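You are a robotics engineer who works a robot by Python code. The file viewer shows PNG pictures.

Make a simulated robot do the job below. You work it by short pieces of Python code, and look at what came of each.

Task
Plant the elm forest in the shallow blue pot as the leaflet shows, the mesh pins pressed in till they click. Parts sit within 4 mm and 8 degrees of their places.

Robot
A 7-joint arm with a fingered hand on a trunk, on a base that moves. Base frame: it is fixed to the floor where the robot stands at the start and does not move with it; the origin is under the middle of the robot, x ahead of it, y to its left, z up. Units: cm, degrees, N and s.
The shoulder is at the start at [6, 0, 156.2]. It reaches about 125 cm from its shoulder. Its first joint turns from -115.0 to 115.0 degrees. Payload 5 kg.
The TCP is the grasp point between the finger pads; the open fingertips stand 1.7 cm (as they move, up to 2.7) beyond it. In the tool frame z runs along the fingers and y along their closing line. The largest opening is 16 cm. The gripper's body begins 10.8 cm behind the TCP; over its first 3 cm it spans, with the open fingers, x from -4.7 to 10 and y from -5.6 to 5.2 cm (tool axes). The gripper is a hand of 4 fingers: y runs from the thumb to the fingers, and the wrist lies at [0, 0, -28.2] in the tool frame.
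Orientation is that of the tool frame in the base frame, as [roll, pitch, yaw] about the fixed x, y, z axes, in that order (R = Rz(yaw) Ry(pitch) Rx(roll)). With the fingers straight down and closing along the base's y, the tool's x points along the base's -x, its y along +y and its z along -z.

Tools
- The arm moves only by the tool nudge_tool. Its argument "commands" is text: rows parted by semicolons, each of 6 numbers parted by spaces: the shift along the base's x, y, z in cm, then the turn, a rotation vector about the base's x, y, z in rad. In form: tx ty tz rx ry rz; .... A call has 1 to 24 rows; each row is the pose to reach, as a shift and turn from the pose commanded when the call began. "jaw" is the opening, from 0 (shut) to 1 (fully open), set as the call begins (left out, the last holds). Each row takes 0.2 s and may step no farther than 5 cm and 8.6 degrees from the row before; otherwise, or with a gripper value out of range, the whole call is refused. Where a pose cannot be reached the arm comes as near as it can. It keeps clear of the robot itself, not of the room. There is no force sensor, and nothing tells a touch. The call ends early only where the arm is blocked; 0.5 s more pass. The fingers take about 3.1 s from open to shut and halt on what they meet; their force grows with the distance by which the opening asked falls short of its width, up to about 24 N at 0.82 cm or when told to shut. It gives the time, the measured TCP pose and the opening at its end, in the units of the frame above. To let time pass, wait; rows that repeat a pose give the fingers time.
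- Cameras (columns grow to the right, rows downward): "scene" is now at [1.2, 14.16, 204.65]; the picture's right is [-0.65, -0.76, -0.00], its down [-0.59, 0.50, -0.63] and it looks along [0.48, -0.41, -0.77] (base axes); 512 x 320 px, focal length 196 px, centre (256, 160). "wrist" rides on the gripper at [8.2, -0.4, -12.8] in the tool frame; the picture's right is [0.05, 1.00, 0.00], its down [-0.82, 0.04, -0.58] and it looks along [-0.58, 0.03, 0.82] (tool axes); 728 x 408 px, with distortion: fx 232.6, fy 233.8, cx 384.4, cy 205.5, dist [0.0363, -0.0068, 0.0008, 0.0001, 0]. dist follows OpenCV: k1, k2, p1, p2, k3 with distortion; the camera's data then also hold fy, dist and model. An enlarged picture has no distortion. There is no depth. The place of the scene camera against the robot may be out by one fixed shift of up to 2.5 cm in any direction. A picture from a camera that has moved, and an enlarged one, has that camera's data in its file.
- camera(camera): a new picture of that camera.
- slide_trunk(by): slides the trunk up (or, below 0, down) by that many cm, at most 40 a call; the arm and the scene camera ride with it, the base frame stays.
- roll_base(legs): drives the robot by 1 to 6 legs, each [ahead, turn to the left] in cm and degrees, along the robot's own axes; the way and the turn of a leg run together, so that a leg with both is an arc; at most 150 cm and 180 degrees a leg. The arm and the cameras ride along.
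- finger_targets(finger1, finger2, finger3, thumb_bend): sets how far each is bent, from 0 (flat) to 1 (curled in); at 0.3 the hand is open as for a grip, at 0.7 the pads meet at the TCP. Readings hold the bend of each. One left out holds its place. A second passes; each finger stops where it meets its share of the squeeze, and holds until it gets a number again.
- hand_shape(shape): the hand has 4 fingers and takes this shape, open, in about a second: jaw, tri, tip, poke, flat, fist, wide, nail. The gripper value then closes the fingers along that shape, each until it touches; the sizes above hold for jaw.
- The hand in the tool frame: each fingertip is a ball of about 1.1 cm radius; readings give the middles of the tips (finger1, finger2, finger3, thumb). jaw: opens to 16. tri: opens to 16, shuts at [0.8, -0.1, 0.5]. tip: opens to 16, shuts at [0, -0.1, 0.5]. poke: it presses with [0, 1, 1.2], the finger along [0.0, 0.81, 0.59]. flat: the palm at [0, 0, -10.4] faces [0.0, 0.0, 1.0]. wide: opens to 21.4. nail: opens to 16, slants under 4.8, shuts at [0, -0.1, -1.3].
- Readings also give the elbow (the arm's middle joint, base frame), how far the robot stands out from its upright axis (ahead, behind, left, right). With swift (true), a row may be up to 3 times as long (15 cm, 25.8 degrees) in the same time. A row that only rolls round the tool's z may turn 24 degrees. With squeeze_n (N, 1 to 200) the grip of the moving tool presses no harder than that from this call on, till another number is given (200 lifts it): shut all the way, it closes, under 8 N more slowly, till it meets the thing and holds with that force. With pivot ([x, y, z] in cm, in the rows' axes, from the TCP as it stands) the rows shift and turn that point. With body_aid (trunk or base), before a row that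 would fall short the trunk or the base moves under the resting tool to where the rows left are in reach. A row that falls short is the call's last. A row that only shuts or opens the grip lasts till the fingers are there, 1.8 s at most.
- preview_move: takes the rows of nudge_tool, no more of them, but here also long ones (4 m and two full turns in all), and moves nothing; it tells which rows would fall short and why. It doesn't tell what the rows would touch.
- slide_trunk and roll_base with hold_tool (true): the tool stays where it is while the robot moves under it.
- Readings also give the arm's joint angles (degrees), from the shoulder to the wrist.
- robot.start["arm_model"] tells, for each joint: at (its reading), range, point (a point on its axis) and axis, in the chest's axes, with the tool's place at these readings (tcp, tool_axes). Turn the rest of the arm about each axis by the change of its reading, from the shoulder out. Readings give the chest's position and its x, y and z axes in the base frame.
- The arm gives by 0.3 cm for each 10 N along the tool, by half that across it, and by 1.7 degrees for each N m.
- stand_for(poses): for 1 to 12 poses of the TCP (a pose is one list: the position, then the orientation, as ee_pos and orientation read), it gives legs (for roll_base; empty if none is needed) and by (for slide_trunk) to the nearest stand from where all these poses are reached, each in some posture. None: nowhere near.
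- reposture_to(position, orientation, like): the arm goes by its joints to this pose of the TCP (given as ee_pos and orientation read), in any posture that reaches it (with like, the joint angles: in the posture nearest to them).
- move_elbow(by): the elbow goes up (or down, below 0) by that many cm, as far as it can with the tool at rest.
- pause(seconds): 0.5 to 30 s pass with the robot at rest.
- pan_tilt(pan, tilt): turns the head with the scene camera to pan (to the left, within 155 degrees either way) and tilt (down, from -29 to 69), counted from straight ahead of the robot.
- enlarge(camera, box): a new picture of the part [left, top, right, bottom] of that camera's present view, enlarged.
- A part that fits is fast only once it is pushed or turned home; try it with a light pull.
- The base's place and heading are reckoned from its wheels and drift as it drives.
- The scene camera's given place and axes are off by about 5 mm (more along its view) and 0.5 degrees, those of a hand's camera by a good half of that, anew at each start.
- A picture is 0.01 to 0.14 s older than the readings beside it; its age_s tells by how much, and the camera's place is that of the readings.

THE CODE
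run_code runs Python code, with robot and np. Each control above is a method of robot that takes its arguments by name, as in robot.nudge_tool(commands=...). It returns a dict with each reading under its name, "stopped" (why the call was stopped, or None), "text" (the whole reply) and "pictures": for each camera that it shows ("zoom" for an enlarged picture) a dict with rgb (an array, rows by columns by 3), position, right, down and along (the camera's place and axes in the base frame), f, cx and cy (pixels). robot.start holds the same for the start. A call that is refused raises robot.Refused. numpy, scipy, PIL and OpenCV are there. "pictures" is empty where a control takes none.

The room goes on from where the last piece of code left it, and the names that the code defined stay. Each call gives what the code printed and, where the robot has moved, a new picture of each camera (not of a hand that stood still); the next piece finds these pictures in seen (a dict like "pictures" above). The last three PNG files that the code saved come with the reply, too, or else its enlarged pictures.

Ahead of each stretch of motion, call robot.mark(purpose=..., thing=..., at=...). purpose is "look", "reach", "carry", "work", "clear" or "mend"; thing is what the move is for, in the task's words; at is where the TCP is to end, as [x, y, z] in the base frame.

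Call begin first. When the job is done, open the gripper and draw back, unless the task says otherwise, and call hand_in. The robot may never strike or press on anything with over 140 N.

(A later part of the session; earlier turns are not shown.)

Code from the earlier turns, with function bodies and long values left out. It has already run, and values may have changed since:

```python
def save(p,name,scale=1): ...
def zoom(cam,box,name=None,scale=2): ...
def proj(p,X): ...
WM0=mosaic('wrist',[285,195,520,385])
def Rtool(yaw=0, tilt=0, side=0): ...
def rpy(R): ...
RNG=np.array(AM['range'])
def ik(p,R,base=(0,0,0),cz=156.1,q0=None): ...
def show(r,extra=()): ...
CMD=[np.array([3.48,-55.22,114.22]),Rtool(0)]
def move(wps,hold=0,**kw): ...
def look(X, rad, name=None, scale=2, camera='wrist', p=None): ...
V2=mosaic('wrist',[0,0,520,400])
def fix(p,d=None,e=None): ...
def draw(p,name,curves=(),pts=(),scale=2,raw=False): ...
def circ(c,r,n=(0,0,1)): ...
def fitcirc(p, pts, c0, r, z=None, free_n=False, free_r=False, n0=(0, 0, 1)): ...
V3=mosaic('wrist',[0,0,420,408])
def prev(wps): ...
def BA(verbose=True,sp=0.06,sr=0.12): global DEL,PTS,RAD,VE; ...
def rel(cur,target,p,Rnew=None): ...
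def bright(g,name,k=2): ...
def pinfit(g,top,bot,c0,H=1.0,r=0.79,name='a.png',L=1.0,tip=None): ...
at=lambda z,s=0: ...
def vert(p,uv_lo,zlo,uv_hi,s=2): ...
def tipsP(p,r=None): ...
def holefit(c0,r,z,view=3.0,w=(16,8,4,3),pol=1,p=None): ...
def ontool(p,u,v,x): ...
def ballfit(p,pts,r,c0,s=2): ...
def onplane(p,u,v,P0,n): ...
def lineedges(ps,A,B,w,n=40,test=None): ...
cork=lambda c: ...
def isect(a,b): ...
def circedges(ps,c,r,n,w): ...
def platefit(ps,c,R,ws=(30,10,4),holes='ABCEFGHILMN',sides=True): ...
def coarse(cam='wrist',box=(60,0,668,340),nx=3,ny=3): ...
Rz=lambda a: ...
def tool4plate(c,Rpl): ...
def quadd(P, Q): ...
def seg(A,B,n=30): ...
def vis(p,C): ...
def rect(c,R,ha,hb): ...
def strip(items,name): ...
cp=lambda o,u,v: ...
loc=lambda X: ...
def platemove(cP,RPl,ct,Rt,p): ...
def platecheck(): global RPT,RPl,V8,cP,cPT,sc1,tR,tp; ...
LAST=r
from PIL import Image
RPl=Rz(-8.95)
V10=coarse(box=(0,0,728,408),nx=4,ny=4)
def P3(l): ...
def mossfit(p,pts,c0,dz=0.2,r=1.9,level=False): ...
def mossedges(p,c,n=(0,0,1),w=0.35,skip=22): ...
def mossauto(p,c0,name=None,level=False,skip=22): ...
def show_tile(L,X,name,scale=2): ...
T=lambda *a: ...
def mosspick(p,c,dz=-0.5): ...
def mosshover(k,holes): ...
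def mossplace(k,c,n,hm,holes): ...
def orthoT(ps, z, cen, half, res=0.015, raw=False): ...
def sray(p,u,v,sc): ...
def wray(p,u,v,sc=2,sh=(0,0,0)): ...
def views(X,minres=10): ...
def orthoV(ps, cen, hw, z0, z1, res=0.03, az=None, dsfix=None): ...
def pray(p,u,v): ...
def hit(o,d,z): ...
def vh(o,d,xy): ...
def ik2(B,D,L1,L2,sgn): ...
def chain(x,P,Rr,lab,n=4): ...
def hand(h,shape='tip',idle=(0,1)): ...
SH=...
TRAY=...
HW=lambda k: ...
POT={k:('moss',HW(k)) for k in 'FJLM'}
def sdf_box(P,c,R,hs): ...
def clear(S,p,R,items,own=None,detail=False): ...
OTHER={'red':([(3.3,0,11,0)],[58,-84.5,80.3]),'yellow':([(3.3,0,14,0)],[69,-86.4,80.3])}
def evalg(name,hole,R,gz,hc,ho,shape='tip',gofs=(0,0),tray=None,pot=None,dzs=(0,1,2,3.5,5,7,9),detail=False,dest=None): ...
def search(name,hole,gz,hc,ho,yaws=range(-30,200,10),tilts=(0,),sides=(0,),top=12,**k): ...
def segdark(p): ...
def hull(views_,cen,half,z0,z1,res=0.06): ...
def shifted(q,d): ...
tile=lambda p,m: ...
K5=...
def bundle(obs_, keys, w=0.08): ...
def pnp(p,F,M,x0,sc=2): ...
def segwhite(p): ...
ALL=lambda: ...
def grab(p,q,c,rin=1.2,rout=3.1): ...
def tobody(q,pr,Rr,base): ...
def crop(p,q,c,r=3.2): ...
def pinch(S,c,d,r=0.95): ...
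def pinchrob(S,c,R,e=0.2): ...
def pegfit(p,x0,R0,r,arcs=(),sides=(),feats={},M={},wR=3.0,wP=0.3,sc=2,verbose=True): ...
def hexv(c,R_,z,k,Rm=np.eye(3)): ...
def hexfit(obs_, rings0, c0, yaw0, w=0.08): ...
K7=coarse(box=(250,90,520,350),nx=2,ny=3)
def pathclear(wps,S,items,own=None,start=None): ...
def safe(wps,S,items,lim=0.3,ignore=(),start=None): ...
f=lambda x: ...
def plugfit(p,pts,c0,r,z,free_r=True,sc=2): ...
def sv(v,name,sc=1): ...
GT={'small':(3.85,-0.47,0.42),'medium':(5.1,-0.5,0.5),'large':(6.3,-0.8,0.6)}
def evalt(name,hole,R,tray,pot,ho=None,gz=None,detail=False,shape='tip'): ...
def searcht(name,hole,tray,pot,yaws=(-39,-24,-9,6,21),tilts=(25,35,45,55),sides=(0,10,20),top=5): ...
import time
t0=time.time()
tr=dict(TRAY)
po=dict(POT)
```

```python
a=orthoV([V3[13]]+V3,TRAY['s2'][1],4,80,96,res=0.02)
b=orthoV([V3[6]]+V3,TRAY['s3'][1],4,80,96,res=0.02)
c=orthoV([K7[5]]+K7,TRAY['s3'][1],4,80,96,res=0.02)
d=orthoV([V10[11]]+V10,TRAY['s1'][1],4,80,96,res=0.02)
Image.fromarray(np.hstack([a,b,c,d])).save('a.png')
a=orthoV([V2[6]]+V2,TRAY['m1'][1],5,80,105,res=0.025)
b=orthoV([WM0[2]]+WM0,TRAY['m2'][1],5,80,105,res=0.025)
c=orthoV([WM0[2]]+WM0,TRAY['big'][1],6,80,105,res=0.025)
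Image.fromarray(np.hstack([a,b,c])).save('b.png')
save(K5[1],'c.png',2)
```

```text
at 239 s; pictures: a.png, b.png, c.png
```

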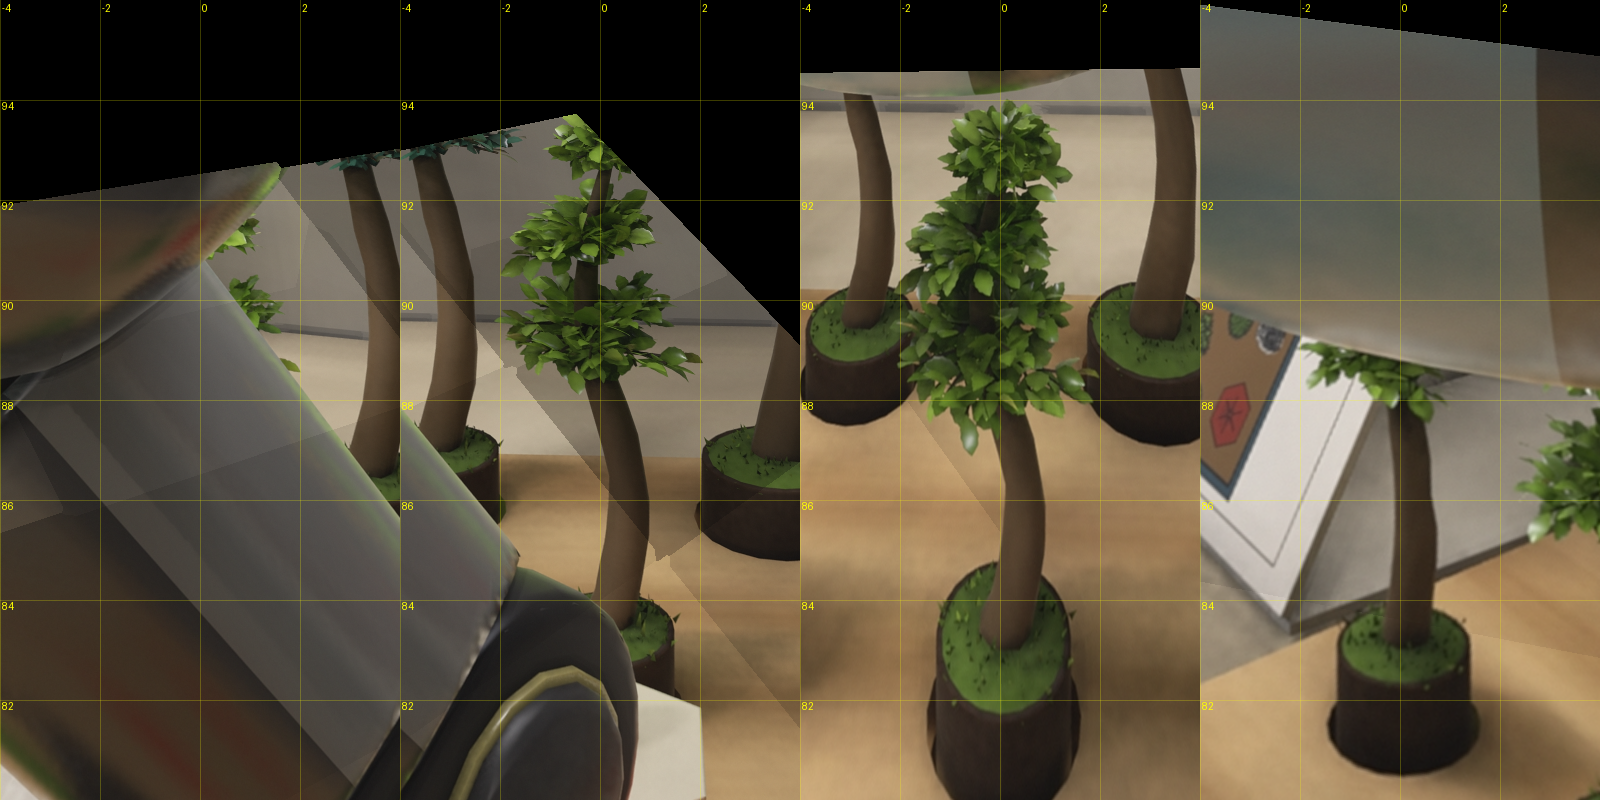

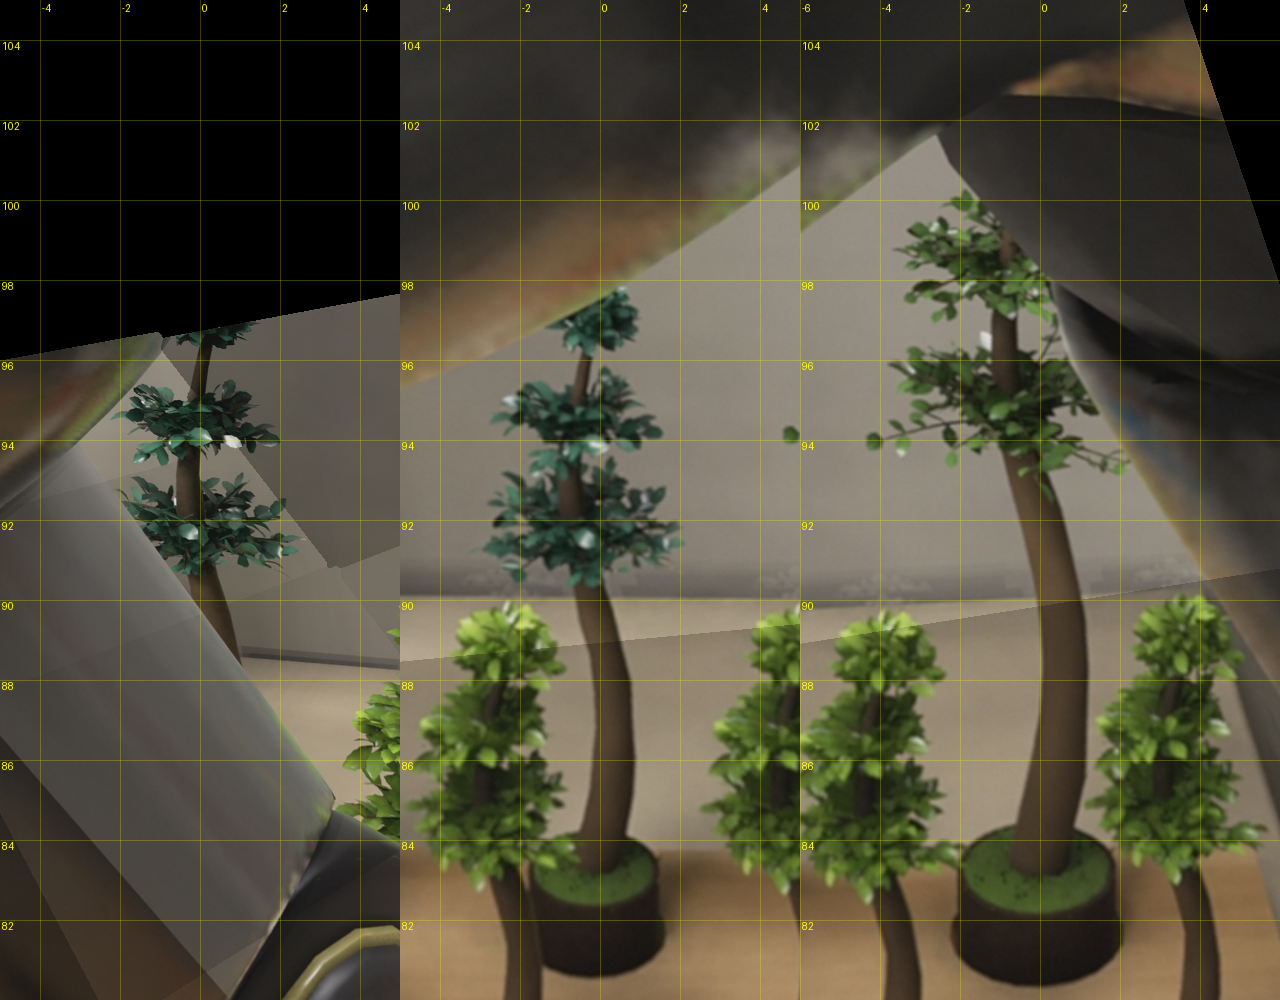

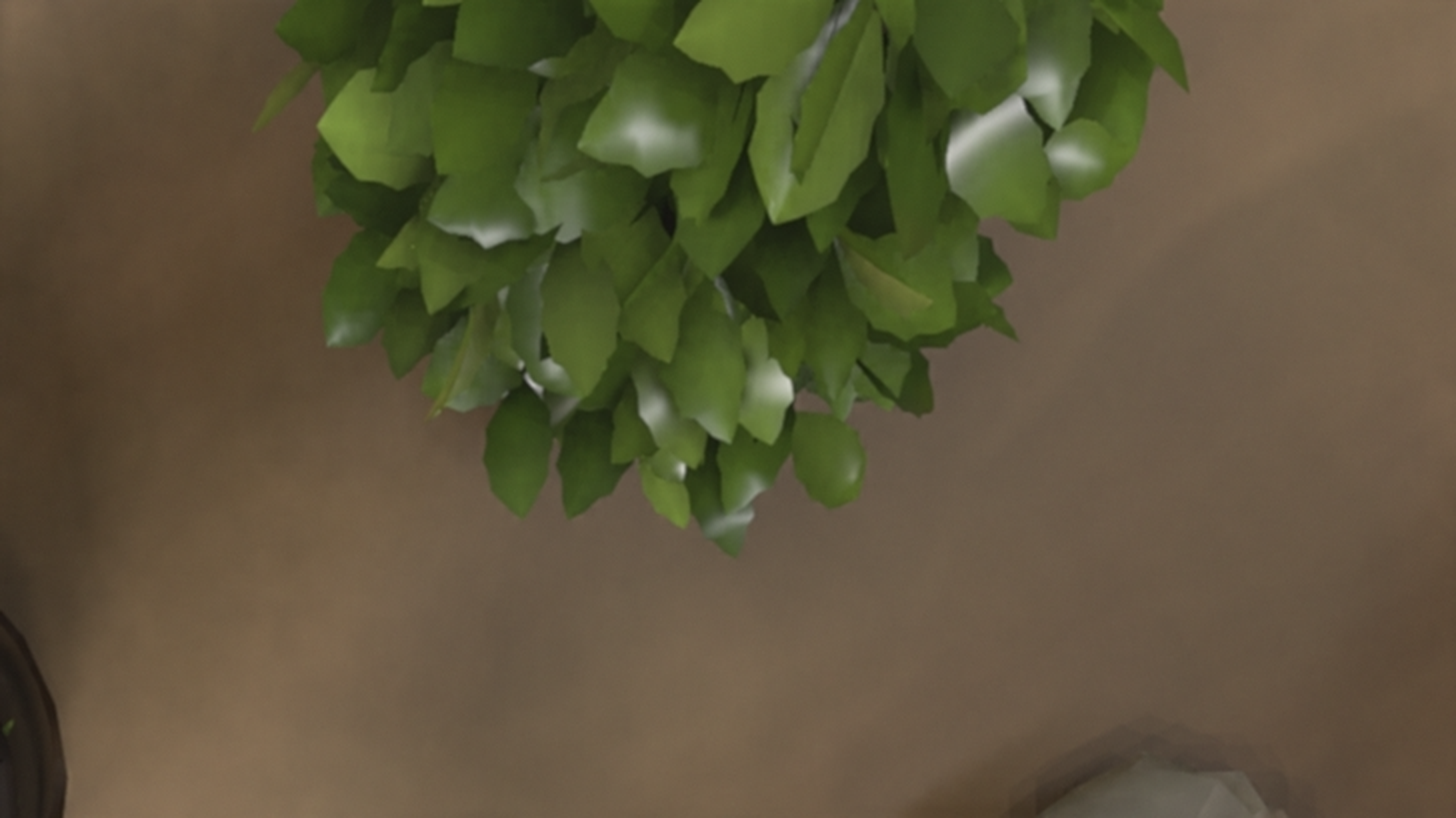

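```python
SH['small']=[(1.35,0,1.6,0),(0.5,1.6,7,-0.4),(1.9,6.8,8.8,0.2),(1.5,8.8,10.5,0.45),(1.15,10.6,12.2,0.1)]
SH['medium']=[(1.65,0,1.9,0),(0.6,1.9,9,-0.4),(2.5,8.9,11.5,0.35),(2.1,11.8,14.1,0.45),(1.3,14.5,16.3,0.1)]
NK={'small':[(8.9,0.38,1.2,2.3),(10.6,0.1,0.9,1.9)],'medium':[(11.6,0.6,1.6,2.9),(14.3,0.3,1.1,2.0)],'large':[(15.1,0.8,2.0,3.6),(19.0,0.4,1.4,2.5)]}
def evaln(name,hole,R,tray,pot,nk,detail=False,shape='tip',hc=None):
    kind,c=tray[name];c=np.array(c);gz,ob,hc0,ho=NK[kind][nk];hc=hc0 if hc is None else hc
    zt=0.48 if shape=='tip' else -1.28
    g=np.r_[ob*RPl[:2,1],gz]-R@[0,-0.15,zt]
    So,Sc=hand(ho,shape,(0,)),hand(hc,shape)
    A={**tray,**pot,**OTHER};B={k:v for k,v in A.items() if k!=name};d=HW(hole)-[0,0,0.6]
    cp=min(min(clear(So,c+g+[0,0,z],R,B)[0] for z in (0,2,4,7)),min(clear(Sc,c+g+[0,0,z],R,B)[0] for z in (0,2)))
    cq=min(min(clear(So,d+g+[0,0,z],R,B)[0] for z in (0,2,4,7)),min(clear(Sc,d+g+[0,0,z],R,B)[0] for z in (0,2,4)))
    if detail:
        print(' pick open',clear(So,c+g,R,B,None,True));print(' pick shut',clear(Sc,c+g,R,B,None,True));print(' place open',clear(So,d+g,R,B,None,True));print(' place shut',clear(Sc,d+g,R,B,None,True))
    return round(cp,2),round(cq,2)
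def searchn(name,hole,tray,pot,nk,yaws=(-69,-54,-39,-24,-9,6,21,36,51,66,81,96),tilts=(0,10,20,30),sides=(-15,0,10,20),top=5):
    o=[]
    for y in yaws:
        for t in tilts:
            for s in sides:
                e=evaln(name,hole,Rtool(y,t,s),tray,pot,nk);o.append((min(e),y,t,s,e))
    o.sort(reverse=True)
    for x in o[:top]: print('  ',x)
    print('   side0:',[x for x in o if x[3]==0][:3])
    return o
tr=dict(TRAY);po=dict(POT)
for name,hole in [('s1','A'),('s2','B'),('s3','I'),('s4','H'),('m1','D'),('m2','C'),('big','E')]:
    for nk in (0,1):
        print(name,hole,'neck',nk,'base',evaln(name,hole,Rtool(-9,15,0),tr,po,nk))
        o=searchn(name,hole,tr,po,nk,top=2)
    po[hole]=(tr[name][0],HW(hole)-[0,0,0.6]);del tr[name]
```

```text
s1 A neck 0 base (-0.57, 6.72)
   (1.49, 36, 0, -15, (1.49, 4.86))
   (1.39, 36, 10, -15, (1.39, 4.38))
   side0: [(1.38, 36, 10, 0, (1.38, 6.75)), (1.38, 36, 0, 0, (1.38, 7.12)), (1.04, 51, 20, 0, (1.04, 4.82))]
s1 A neck 1 base (0.17, 8.42)
   (1.89, 36, 0, 0, (1.89, 8.3))
   (1.88, 36, 0, -15, (1.88, 6.33))
   side0: [(1.89, 36, 0, 0, (1.89, 8.3)), (1.77, 36, 10, 0, (1.77, 7.88)), (1.51, 51, 20, 0, (1.51, 6.21))]
s2 B neck 0 base (-0.58, 1.08)
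   (1.64, 36, 10, -15, (1.64, 3.68))
   (1.36, 51, 20, -15, (1.36, 3.09))
   side0: [(1.21, 36, 10, 0, (1.21, 3.74)), (0.82, 36, 20, 0, (0.82, 3.75)), (0.77, 51, 30, 0, (0.77, 3.04))]
s2 B neck 1 base (0.16, 1.54)
   (2.0, 36, 10, -15, (2.0, 4.05))
   (1.9, 36, 0, -15, (1.9, 3.95))
   side0: [(1.76, 36, 10, 0, (1.76, 4.27)), (1.35, 36, 20, 0, (1.35, 4.28)), (1.15, 21, 0, 0, (1.15, 3.27))]
s3 I neck 0 base (-0.51, 4.02)
   (1.22, 96, 0, -15, (1.22, 3.46))
   (1.12, 36, 20, -15, (1.12, 3.27))
   side0: [(0.37, 21, 10, 0, (0.37, 4.35)), (0.16, 36, 20, 0, (0.16, 4.06)), (0.09, 36, 30, 0, (0.09, 4.18))]
s3 I neck 1 base (0.24, 4.96)
   (1.52, 21, 10, -15, (1.52, 3.71))
   (1.51, 36, 20, -15, (1.51, 4.51))
   side0: [(0.96, 21, 10, 0, (0.96, 5.38)), (0.88, 36, 30, 0, (0.88, 5.02)), (0.57, 21, 20, 0, (0.57, 5.35))]
s4 H neck 0 base (1.38, 5.15)
   (2.96, 36, 10, -15, (2.96, 4.4))
   (2.65, 51, 30, -15, (2.65, 3.79))
   side0: [(2.4, 36, 10, 0, (2.4, 4.41)), (2.19, 51, 30, 0, (2.19, 3.91)), (2.17, 51, 20, 0, (2.17, 3.68))]
s4 H neck 1 base (1.63, 6.73)
   (3.4, 36, 10, -15, (3.4, 6.1))
   (3.34, 36, 20, -15, (3.34, 5.68))
   side0: [(3.11, 36, 10, 0, (3.11, 5.2)), (2.92, 36, 20, 0, (2.92, 5.54)), (2.65, 36, 30, 0, (2.65, 5.86))]
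m1 D neck 0 base (-1.44, -0.47)
   (1.98, 51, 0, 10, (2.58, 1.98))
   (1.85, 51, 10, 20, (2.53, 1.85))
   side0: [(1.7, 51, 0, 0, (2.65, 1.7)), (1.43, 51, 10, 0, (3.05, 1.43)), (1.37, 36, 0, 0, (2.3, 1.37))]
m1 D neck 1 base (-1.33, 2.08)
   (3.21, 66, 10, 20, (3.73, 3.21))
   (3.13, 51, 10, 10, (3.41, 3.13))
   side0: [(2.87, 51, 0, 0, (3.63, 2.87)), (2.78, 36, 0, 0, (2.78, 2.78)), (2.59, 36, 10, 0, (2.59, 2.77))]
m2 C neck 0 base (-1.84, 1.53)
   (2.05, -54, 10, -15, (2.05, 2.26))
   (1.86, 51, 0, 0, (2.65, 1.86))
   side0: [(1.86, 51, 0, 0, (2.65, 1.86)), (1.51, -54, 10, 0, (1.51, 1.87)), (1.46, -54, 0, 0, (1.46, 2.14))]
m2 C neck 1 base (-1.07, 2.86)
   (3.4, 81, 0, 20, (4.14, 3.4))
   (3.36, 66, 0, 20, (3.52, 3.36))
   side0: [(2.9, -69, 10, 0, (2.92, 2.9)), (2.88, -69, 20, 0, (2.93, 2.88)), (2.8, -69, 30, 0, (2.82, 2.8))]
big E neck 0 base (5.35, 0.83)
   (3.32, 96, 0, -15, (4.3, 3.32))
   (3.32, 81, 10, -15, (6.87, 3.32))
   side0: [(2.52, 51, 0, 0, (6.64, 2.52)), (2.5, 66, 30, 0, (7.09, 2.5)), (2.5, 66, 20, 0, (7.49, 2.5))]
big E neck 1 base (8.07, 3.06)
   (6.13, 81, 20, -15, (8.7, 6.13))
   (6.05, 81, 10, -15, (8.57, 6.05))
   side0: [(5.54, 81, 30, 0, (9.64, 5.54)), (5.53, 81, 20, 0, (9.91, 5.53)), (5.52, 81, 10, 0, (10.18, 5.52))]
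at 239 s; pictures: none, as the robot has not moved
```

```python
def neckpos(c,kind,nk): gz,ob,_,_=NK[kind][nk];return np.array(c,float)+np.r_[ob*RPl[:2,1],gz]
def tcp_for(X,R): return np.array(X)-R@[0,-0.15,0.48]
R36=Rtool(36,0,0)
for k,nk in [('s1',0),('s2',0),('s3',0),('s4',0),('m1',0),('m2',0),('big',1)]:
    kind,c=TRAY[k]
    for R in ([R36,Rtool(21,10,0),Rtool(-9,15,0)] if k in('s3','s4','big') else [R36 if kind=='small' else Rtool(51,0,0)]):
        X=tcp_for(neckpos(c,kind,nk),R);q,e=ik(X,R,cz=130.0)
        print(k,rpy(R).round(0),X.round(1),q.round(0),round(e,2))
print(RNG.T, LAST.get('chest'), LAST.keys())
via=np.array([52.,-47.5,99.])
wps=[(CMD[0]+[0,0,1.5],None,0.75),(CMD[0]+[0,0,5.0],None,1.8,1.5),(via,R36,3.5)]
pathclear(wps,hand(2.75,'nail',(0,)),{k:v for k,v in ALL().items()})
print(clear(hand(8,'tip',(0,)),via,R36,ALL(),None,True))
prev(wps)
```

```text
s1 [-180.    0. -144.] [ 61.5 -54.5  91. ] [  27.   63.  -28.   81. -144.  -45.  -14.] 0.0
s2 [-180.    0. -144.] [ 60.5 -61.1  91. ] [  33.   66.  -28.   72. -146.  -49.  -14.] 0.0
s3 [-180.    0. -144.] [ 59.6 -67.7  91. ] [  38.   71.  -27.   61. -148.  -55.  -14.] 0.0
s3 [ 180.   10. -159.] [ 59.5 -67.7  91. ] [  43.   69.  -23.   65. -140.  -52.   -9.] 0.0
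s3 [180.  15. 171.] [ 59.6 -67.6  91. ] [  42.   65.  -23.   74. -130.  -42.   11.] 0.0
s4 [-180.    0. -144.] [ 58.5 -74.4  91. ] [  45.   77.  -28.   46. -149.  -62.  -13.] 0.0
s4 [ 180.   10. -159.] [ 58.5 -74.4  91. ] [  49.   75.  -23.   50. -142.  -60.   -6.] 0.0
s4 [180.  15. 171.] [ 58.5 -74.3  91. ] [  47.   71.  -24.   62. -133.  -48.   14.] 0.0
m1 [-180.    0. -129.] [ 69.2 -56.   93.7] [  28.   66.  -27.   67. -149.  -53.  -20.] 0.0
m2 [-180.    0. -129.] [ 68.  -64.1  93.7] [  35.   72.  -27.   54. -150.  -60.  -20.] 0.0
big [-180.    0. -144.] [ 66.8 -73.1 101.1] [  43.   78.  -29.   29. -151.  -76.   -4.] 0.01
big [ 180.   10. -159.] [ 66.7 -73.1 101.1] [  46.   74.  -25.   38. -144.  -70.    4.] 0.0
big [180.  15. 171.] [ 66.8 -73.  101.1] [  42.   68.  -27.   53. -137.  -57.   25.] 0.0
[[-112.  -18. -147.    2. -164. -115. -172.]
 [ 112.  155.  147.  147.  164.  115.  172.]] None dict_keys(['stopped', 'text', 'time', 'ee_pos', 'orientation', 'finger_gap', 'shape', 'bend', 'fingertips', 'joint angles', 'elbow', "joints allow a turn about the tool's z of", 'trunk travel left (down, up)', 'robot x, y, heading', 'stands out', 'chest position', 'chest axes', 'head pan, tilt', 'pictures'])
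10 rows [('R', (0.59, 1, 0)), ('N', (1.88, 1, 0)), ('L', (3.4, 3, 0)), ('M', (3.44, 2, 0)), ('G', (5.23, 1, 2))]
[(4.37, 's1', 1), (5.99, 'G', 2), (6.23, 'R', 2), (6.45, 's2', 1)]
10 every row is in reach
fingertips at the last pose, as now bent (base frame): [[42.6, -39.7, 99.9], [49.7, -44.4, 99.6], [47.0, -35.6, 100.5], [54.3, -50.7, 99.8]]
at 239 s; pictures: scene, wrist
```

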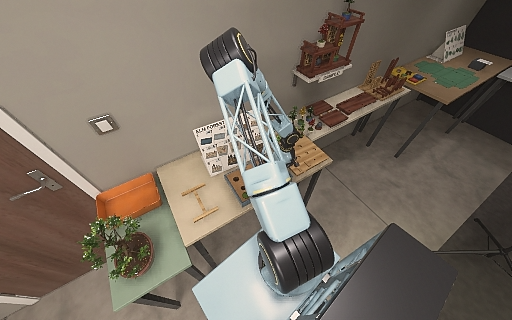

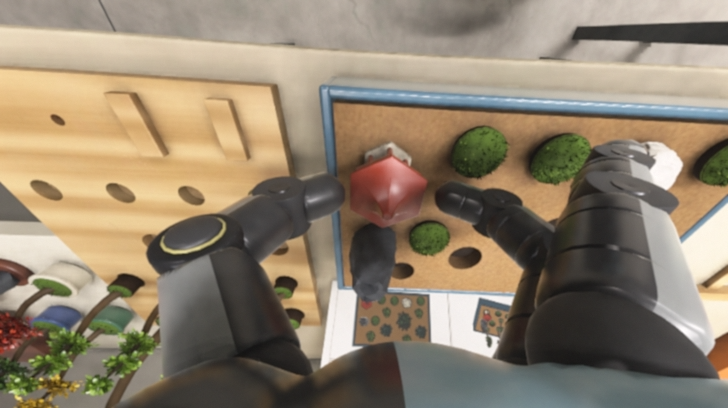

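```python
robot.mark(purpose='clear',thing='lantern roof',at=[43.3,-39.5,94.0])
w1=[(CMD[0]+[0,0,1.5],None,0.75),(CMD[0]+[0,0,5.0],None,1.8)]
safe(w1,hand(2.75,'nail',(0,)),ALL(),0.3)
r=move(w1)
robot.mark(purpose='reach',thing='small tree',at=[61.5,-54.5,91.0])
via=np.array([53.,-48.,99.5])
w2=[(via,R36,3.0)]
safe(w2,hand(2.75,'nail',(0,)),ALL(),1.0)
print(clear(hand(8,'tip',(0,)),via,R36,ALL(),None,True))
r=move(w2)
r=robot.hand_shape(shape='tip');show(r)
pw=robot.camera(camera='wrist')['pictures']['wrist'];save(pw,'a.png',2)
T1=[look(np.r_[TRAY['s1'][1][:2],z],3.0,p=pw) for z in (82.5,87,91.5)]
save(T1[2],'b.png',2);save(T1[0],'c.png',2)
```

```text
4 rows [('R', (0.59, 1, 0)), ('N', (1.89, 1, 0)), ('L', (3.41, 3, 0)), ('M', (3.45, 2, 0)), ('G', (5.18, 1, 2))]
t 240.2 pos [43.27, -39.55, 93.88] ori [179.7, 0.7, 171.9] gap 5.48 stopped None
 tips [[2.98, 12.42, -1.51], [0.0, 3.76, -0.61], [-3.02, 12.5, -1.44], [0.04, -3.94, -0.9]] bend [0.02, 0.59, 0.01, 0.42] q [12.1, 51.7, -42.3, 121.1, -112.4, -35.6, -6.3] chest [-0.02, 0.08, 130.21]
 cmd [ 43.3  -39.47  94.03] err [-0.03 -0.08 -0.15] [ 0.04 -0.12  0.1 ]
6 rows [('R', (3.86, 2, 0)), ('G', (5.25, 1, 1)), ('N', (5.93, 2, 0)), ('s1', (7.19, 1, 5)), ('K', (8.32, 3, 0))]
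[(4.41, 's1', 1), (6.15, 's2', 1), (6.19, 'G', 2), (7.14, 'R', 2)]
t 241.9 pos [53.05, -48.23, 99.4] ori [180.0, 0.3, -143.9] gap 5.48 stopped None
 tips [[2.98, 12.42, -1.51], [0.0, 3.76, -0.61], [-3.02, 12.5, -1.44], [0.04, -3.94, -0.9]] bend [0.02, 0.59, 0.01, 0.42] q [16.1, 52.4, -41.5, 101.8, -132.0, -45.2, -28.4] chest [-0.12, 0.02, 130.2]
 cmd [ 53.  -48.   99.5] err [ 0.05 -0.23 -0.1 ] [ 0.18 -0.24  0.1 ]
t 242.8 pos [53.07, -48.22, 99.38] ori [-179.9, 0.2, -144.2] gap 15.98 stopped None
 tips [[2.98, 12.42, -1.51], [-0.02, 8.89, 0.7], [-3.02, 12.5, -1.44], [-0.03, -9.05, 0.45]] bend [0.02, 0.31, 0.01, 0.31] q [16.0, 52.3, -41.4, 102.0, -131.9, -45.0, -28.4] chest [-0.08, 0.02, 130.21]
at 243 s; pictures: scene, wrist, a.png, b.png, c.png
```

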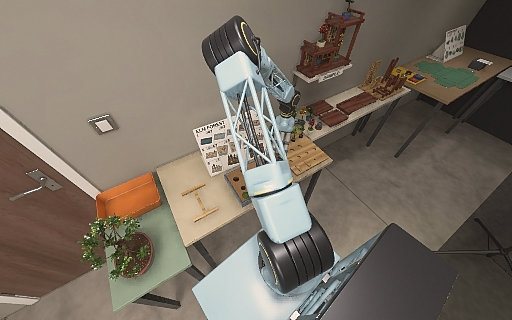

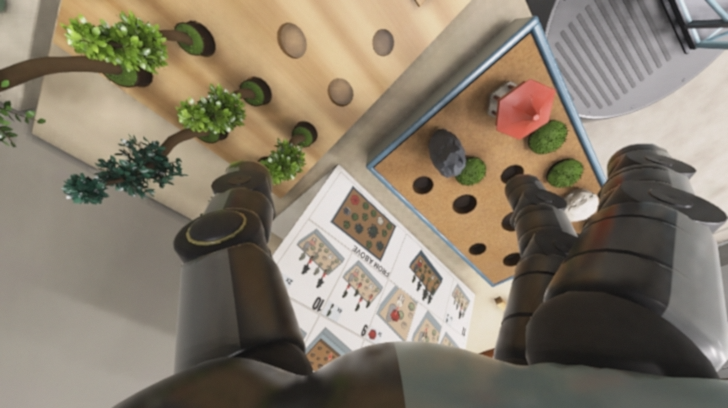

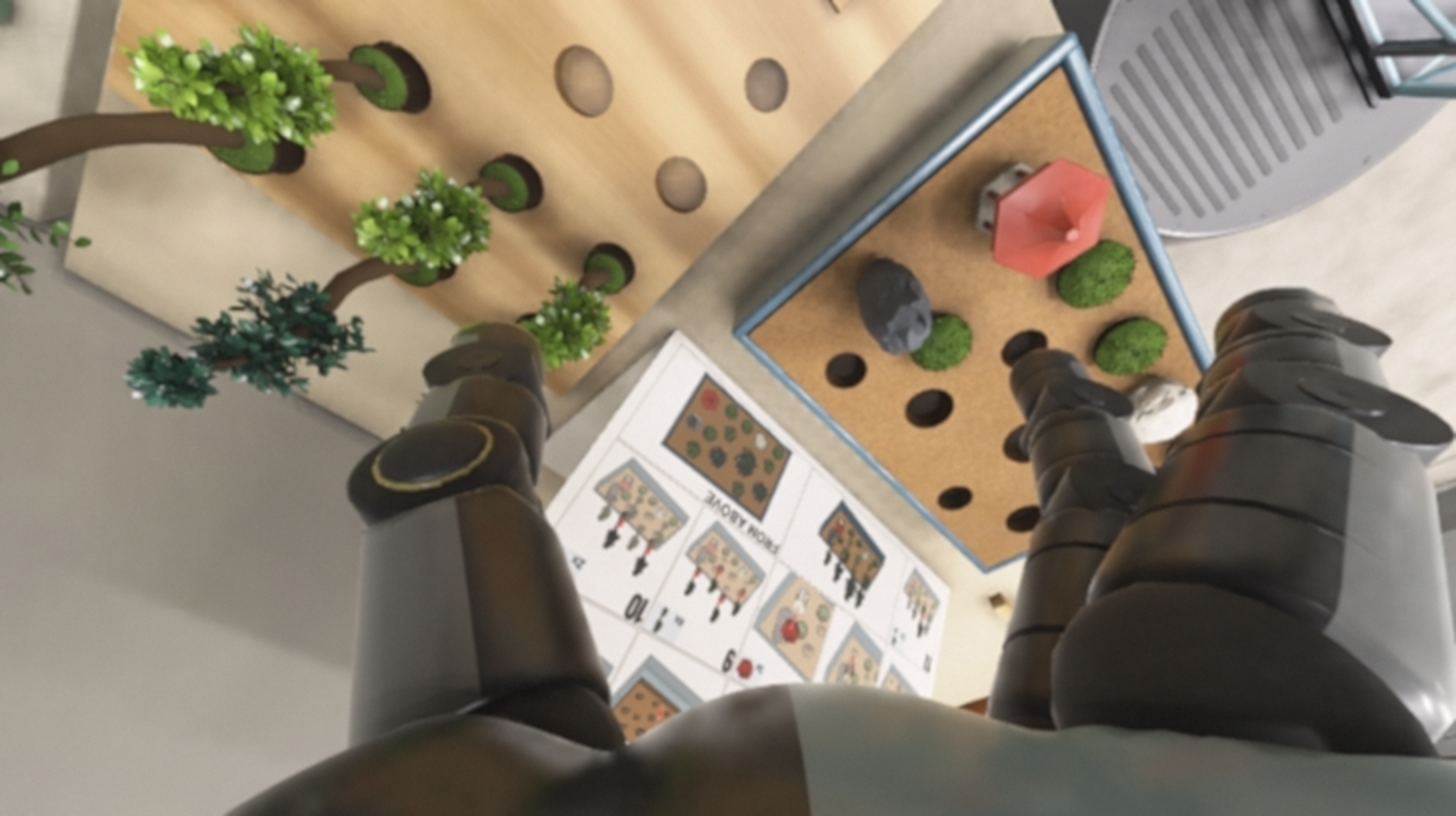

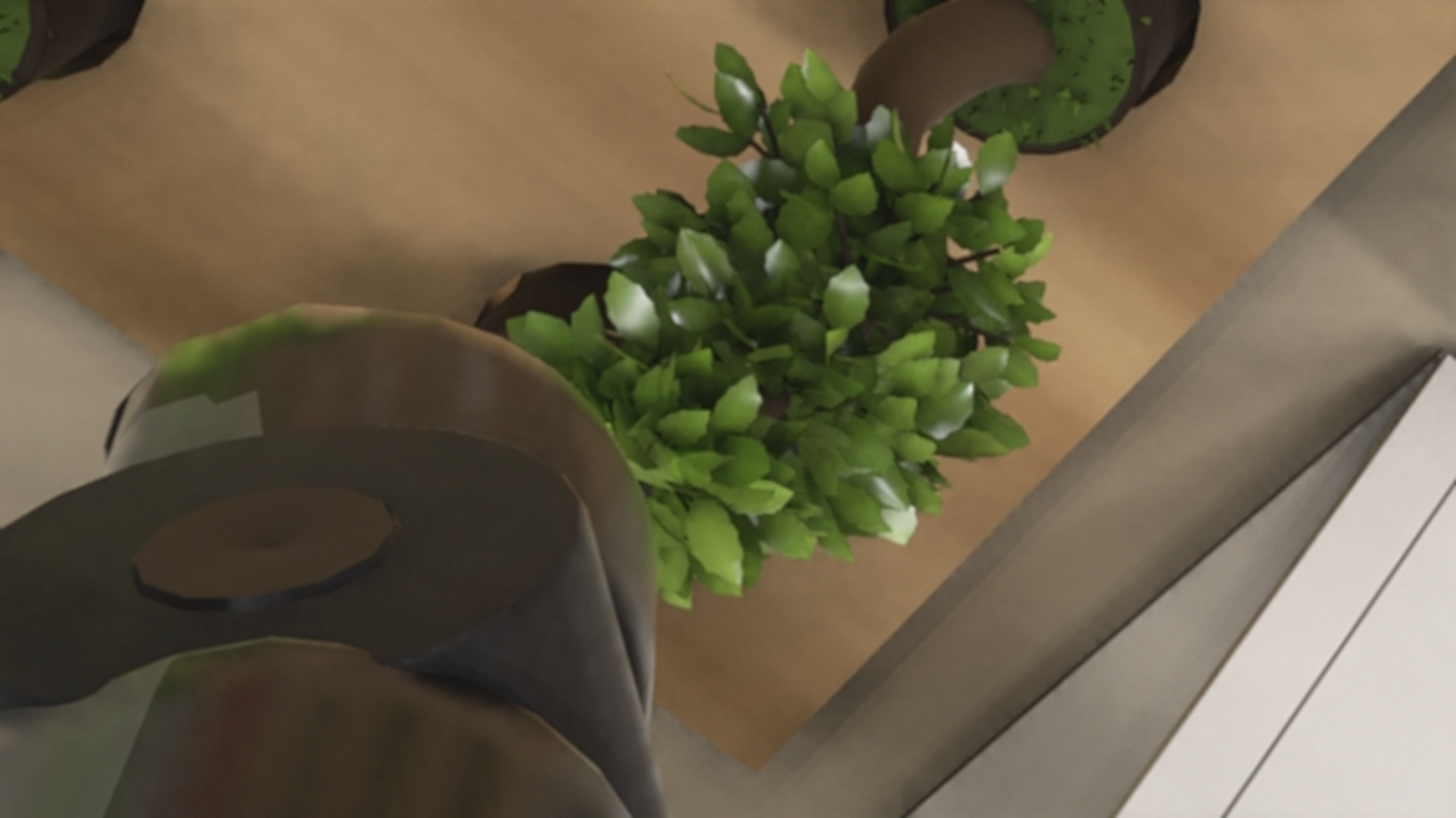

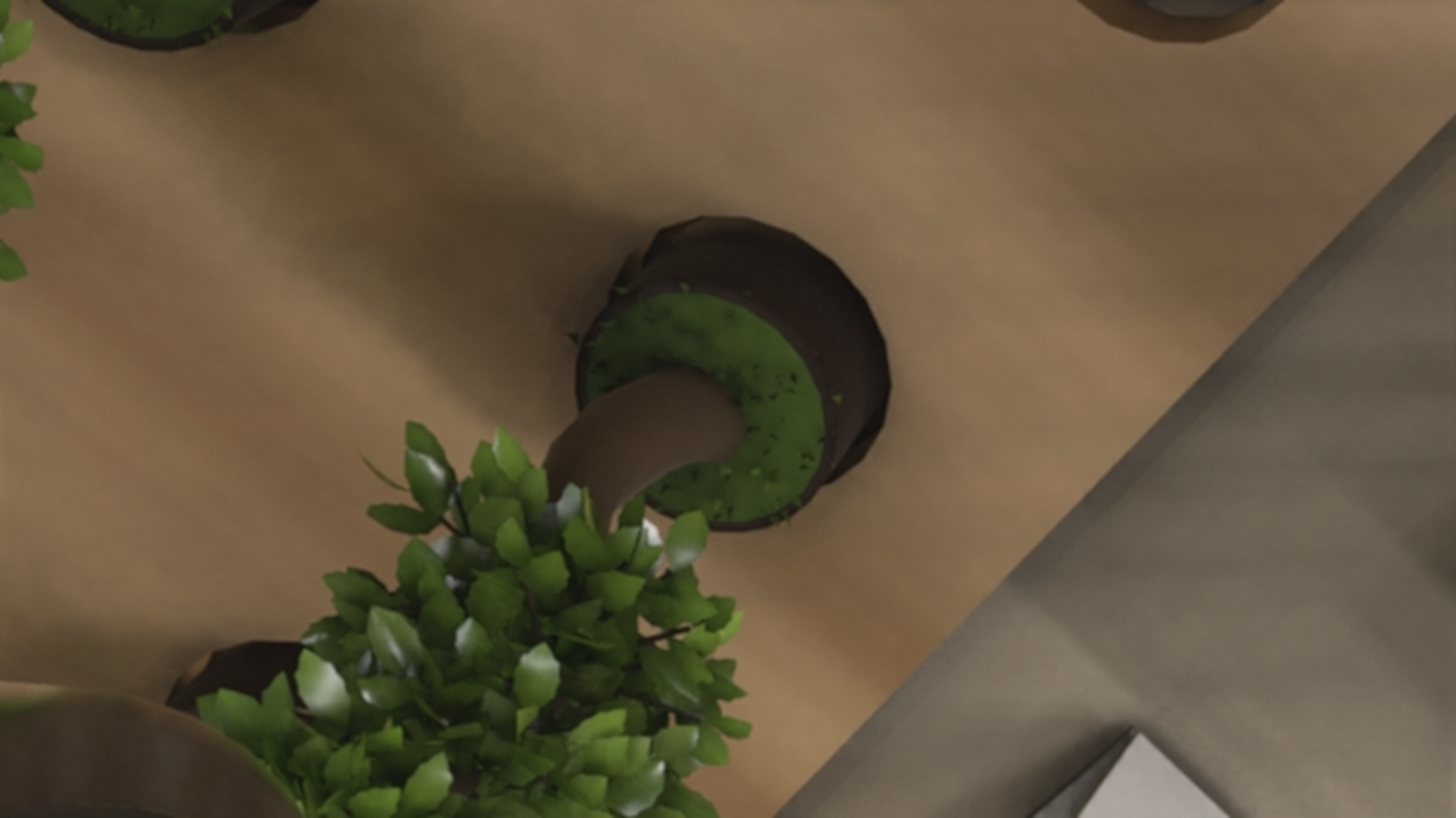

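```python
LZ=[zoom('wrist',b) for b in ([270,215,410,293.5],[330,235,480,319],[320,270,480,360])]
def rot(p,ang): return np.array(Image.fromarray(p['rgb']).resize((1092,612),Image.LANCZOS).rotate(ang,Image.BICUBIC,expand=True))
Image.fromarray(rot(LZ[0],218)).save('a.png');Image.fromarray(rot(LZ[1],218)).save('b.png')
TP={k:look(np.r_[TRAY[k][1][:2],82.8],2.5,p=pw) for k in ['s1','s2','s3','m2']}
TC={k:look(np.r_[TRAY[k][1][:2],zz],4.0,p=pw) for k,zz in [('s2',91),('s3',91),('m2',94)]}
TV=coarse('wrist',(0,0,364,230),3,3)
save(TC['m2'],'c.png',2)
```

```text
at 243 s; pictures: a.png, b.png, c.png
```

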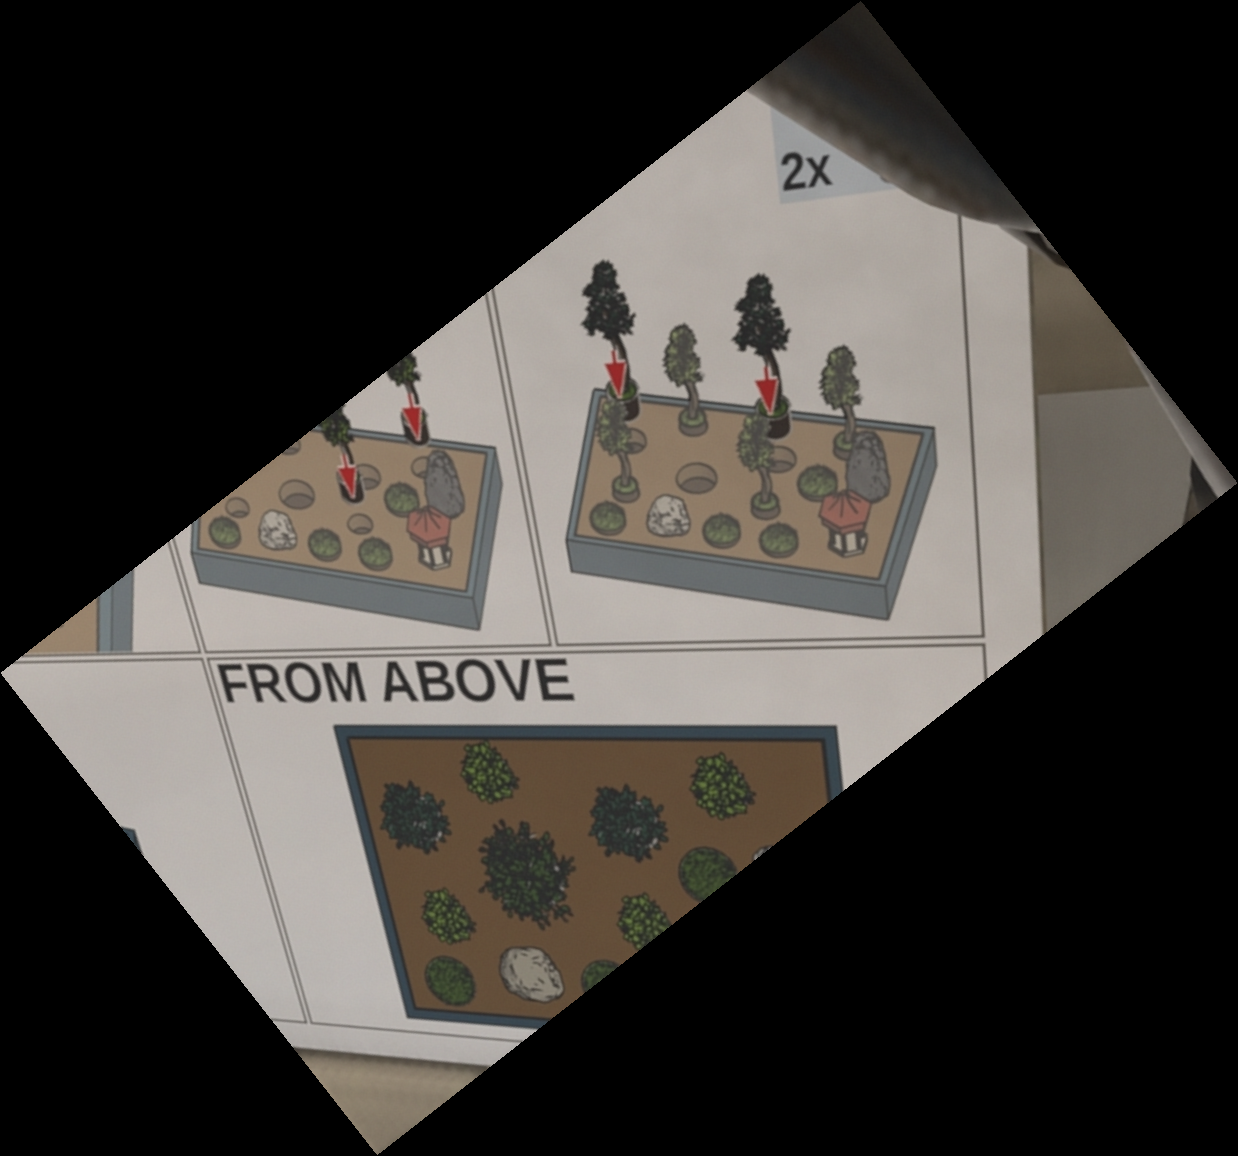

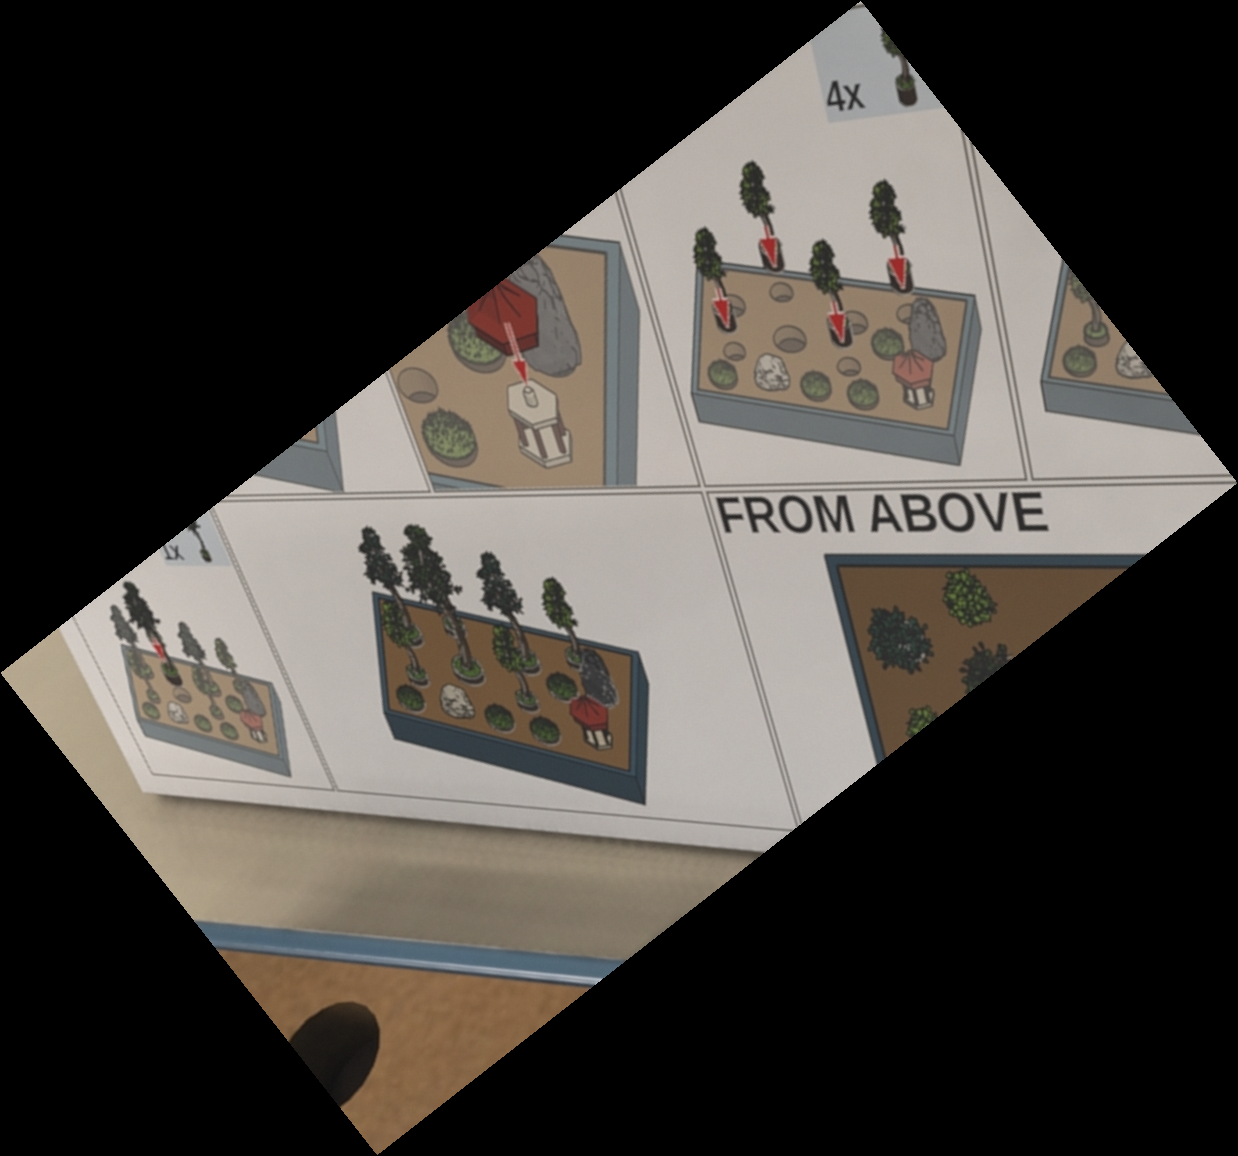

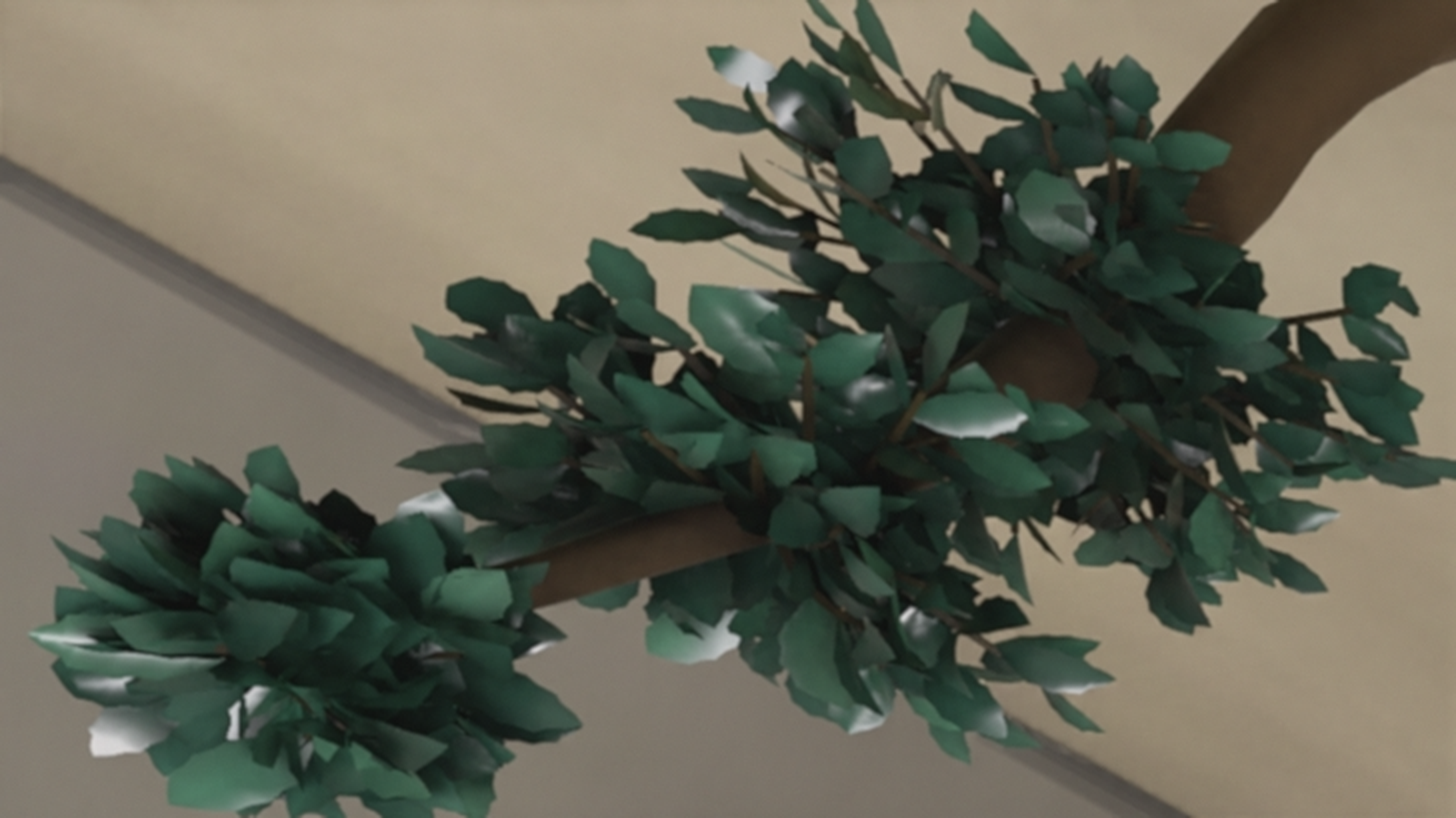

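```python
from scipy.ndimage import map_coordinates,gaussian_filter
def green(p):
    a=p['rgb'].astype(float);return gaussian_filter((a[...,1]-a[...,0])/(a.sum(-1)/3+15),0.7)
def discpts(p,c,r,n=(0,0,1),w=0.35):
    q=fix(p);g=green(p);C=circ(c,1.0,n)[:-1]-c;pts=[];rs=np.arange(r-w,r+w,0.01);H,W=g.shape
    for d in C:
        uv=proj(q,c+np.outer(rs,d))
        if uv.min()<2 or uv[:,0].max()>W-3 or uv[:,1].max()>H-3: continue
        s=map_coordinates(g,[uv[:,1],uv[:,0]],order=1)
        if s[:8].mean()<0.15 or s[-8:].mean()>0.05: continue
        th=(s[:8].mean()+s[-8:].mean())/2;i=np.argmax(s<th);pts.append(uv[i])
    return np.array(pts)
def discfit(p,c0,r,free_r=False,n=(0,0,1),free_z=False):
    c=np.array(c0,float)
    for w in (0.45,0.25,0.15):
        P=discpts(p,c,r,n,w);c,_,r,e=fitcirc(p,P,c,r,z=None if free_z else c0[2],free_r=free_r,n0=n)
    return c,r,e,len(P)
for k in ['s1','s2','s3','m2']:
    c,r_,e,n=discfit(TP[k],np.r_[TRAY[k][1][:2],83.15],1.2 if k[0]=='s' else 1.45,True);print(k,c.round(2),round(r_,3),round(e,3),n,TRAY[k][1])
    if k in('s1','s3'):
        draw(TP[k],'a.png' if k=='s1' else 'b.png',[circ(c,r_),circ(c,1.34),circ(c-[0,0,1.5],1.34),circ(np.r_[c[:2],81.65],1.52)])
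```

```text
s1 [ 61.87 -55.11  83.15] 1.247 0.003 46 [61.5, -54.95, 81.65]
s2 [ 60.9  -61.79  83.15] 1.245 0.004 57 [60.57, -61.55, 81.65]
s3 [ 59.95 -68.36  83.15] 1.241 0.005 60 [59.6, -68.15, 81.65]
m2 [ 68.14 -64.56  83.15] 1.444 0.014 7 [68.05, -64.78, 81.65]
at 243 s; pictures: a.png, b.png
```

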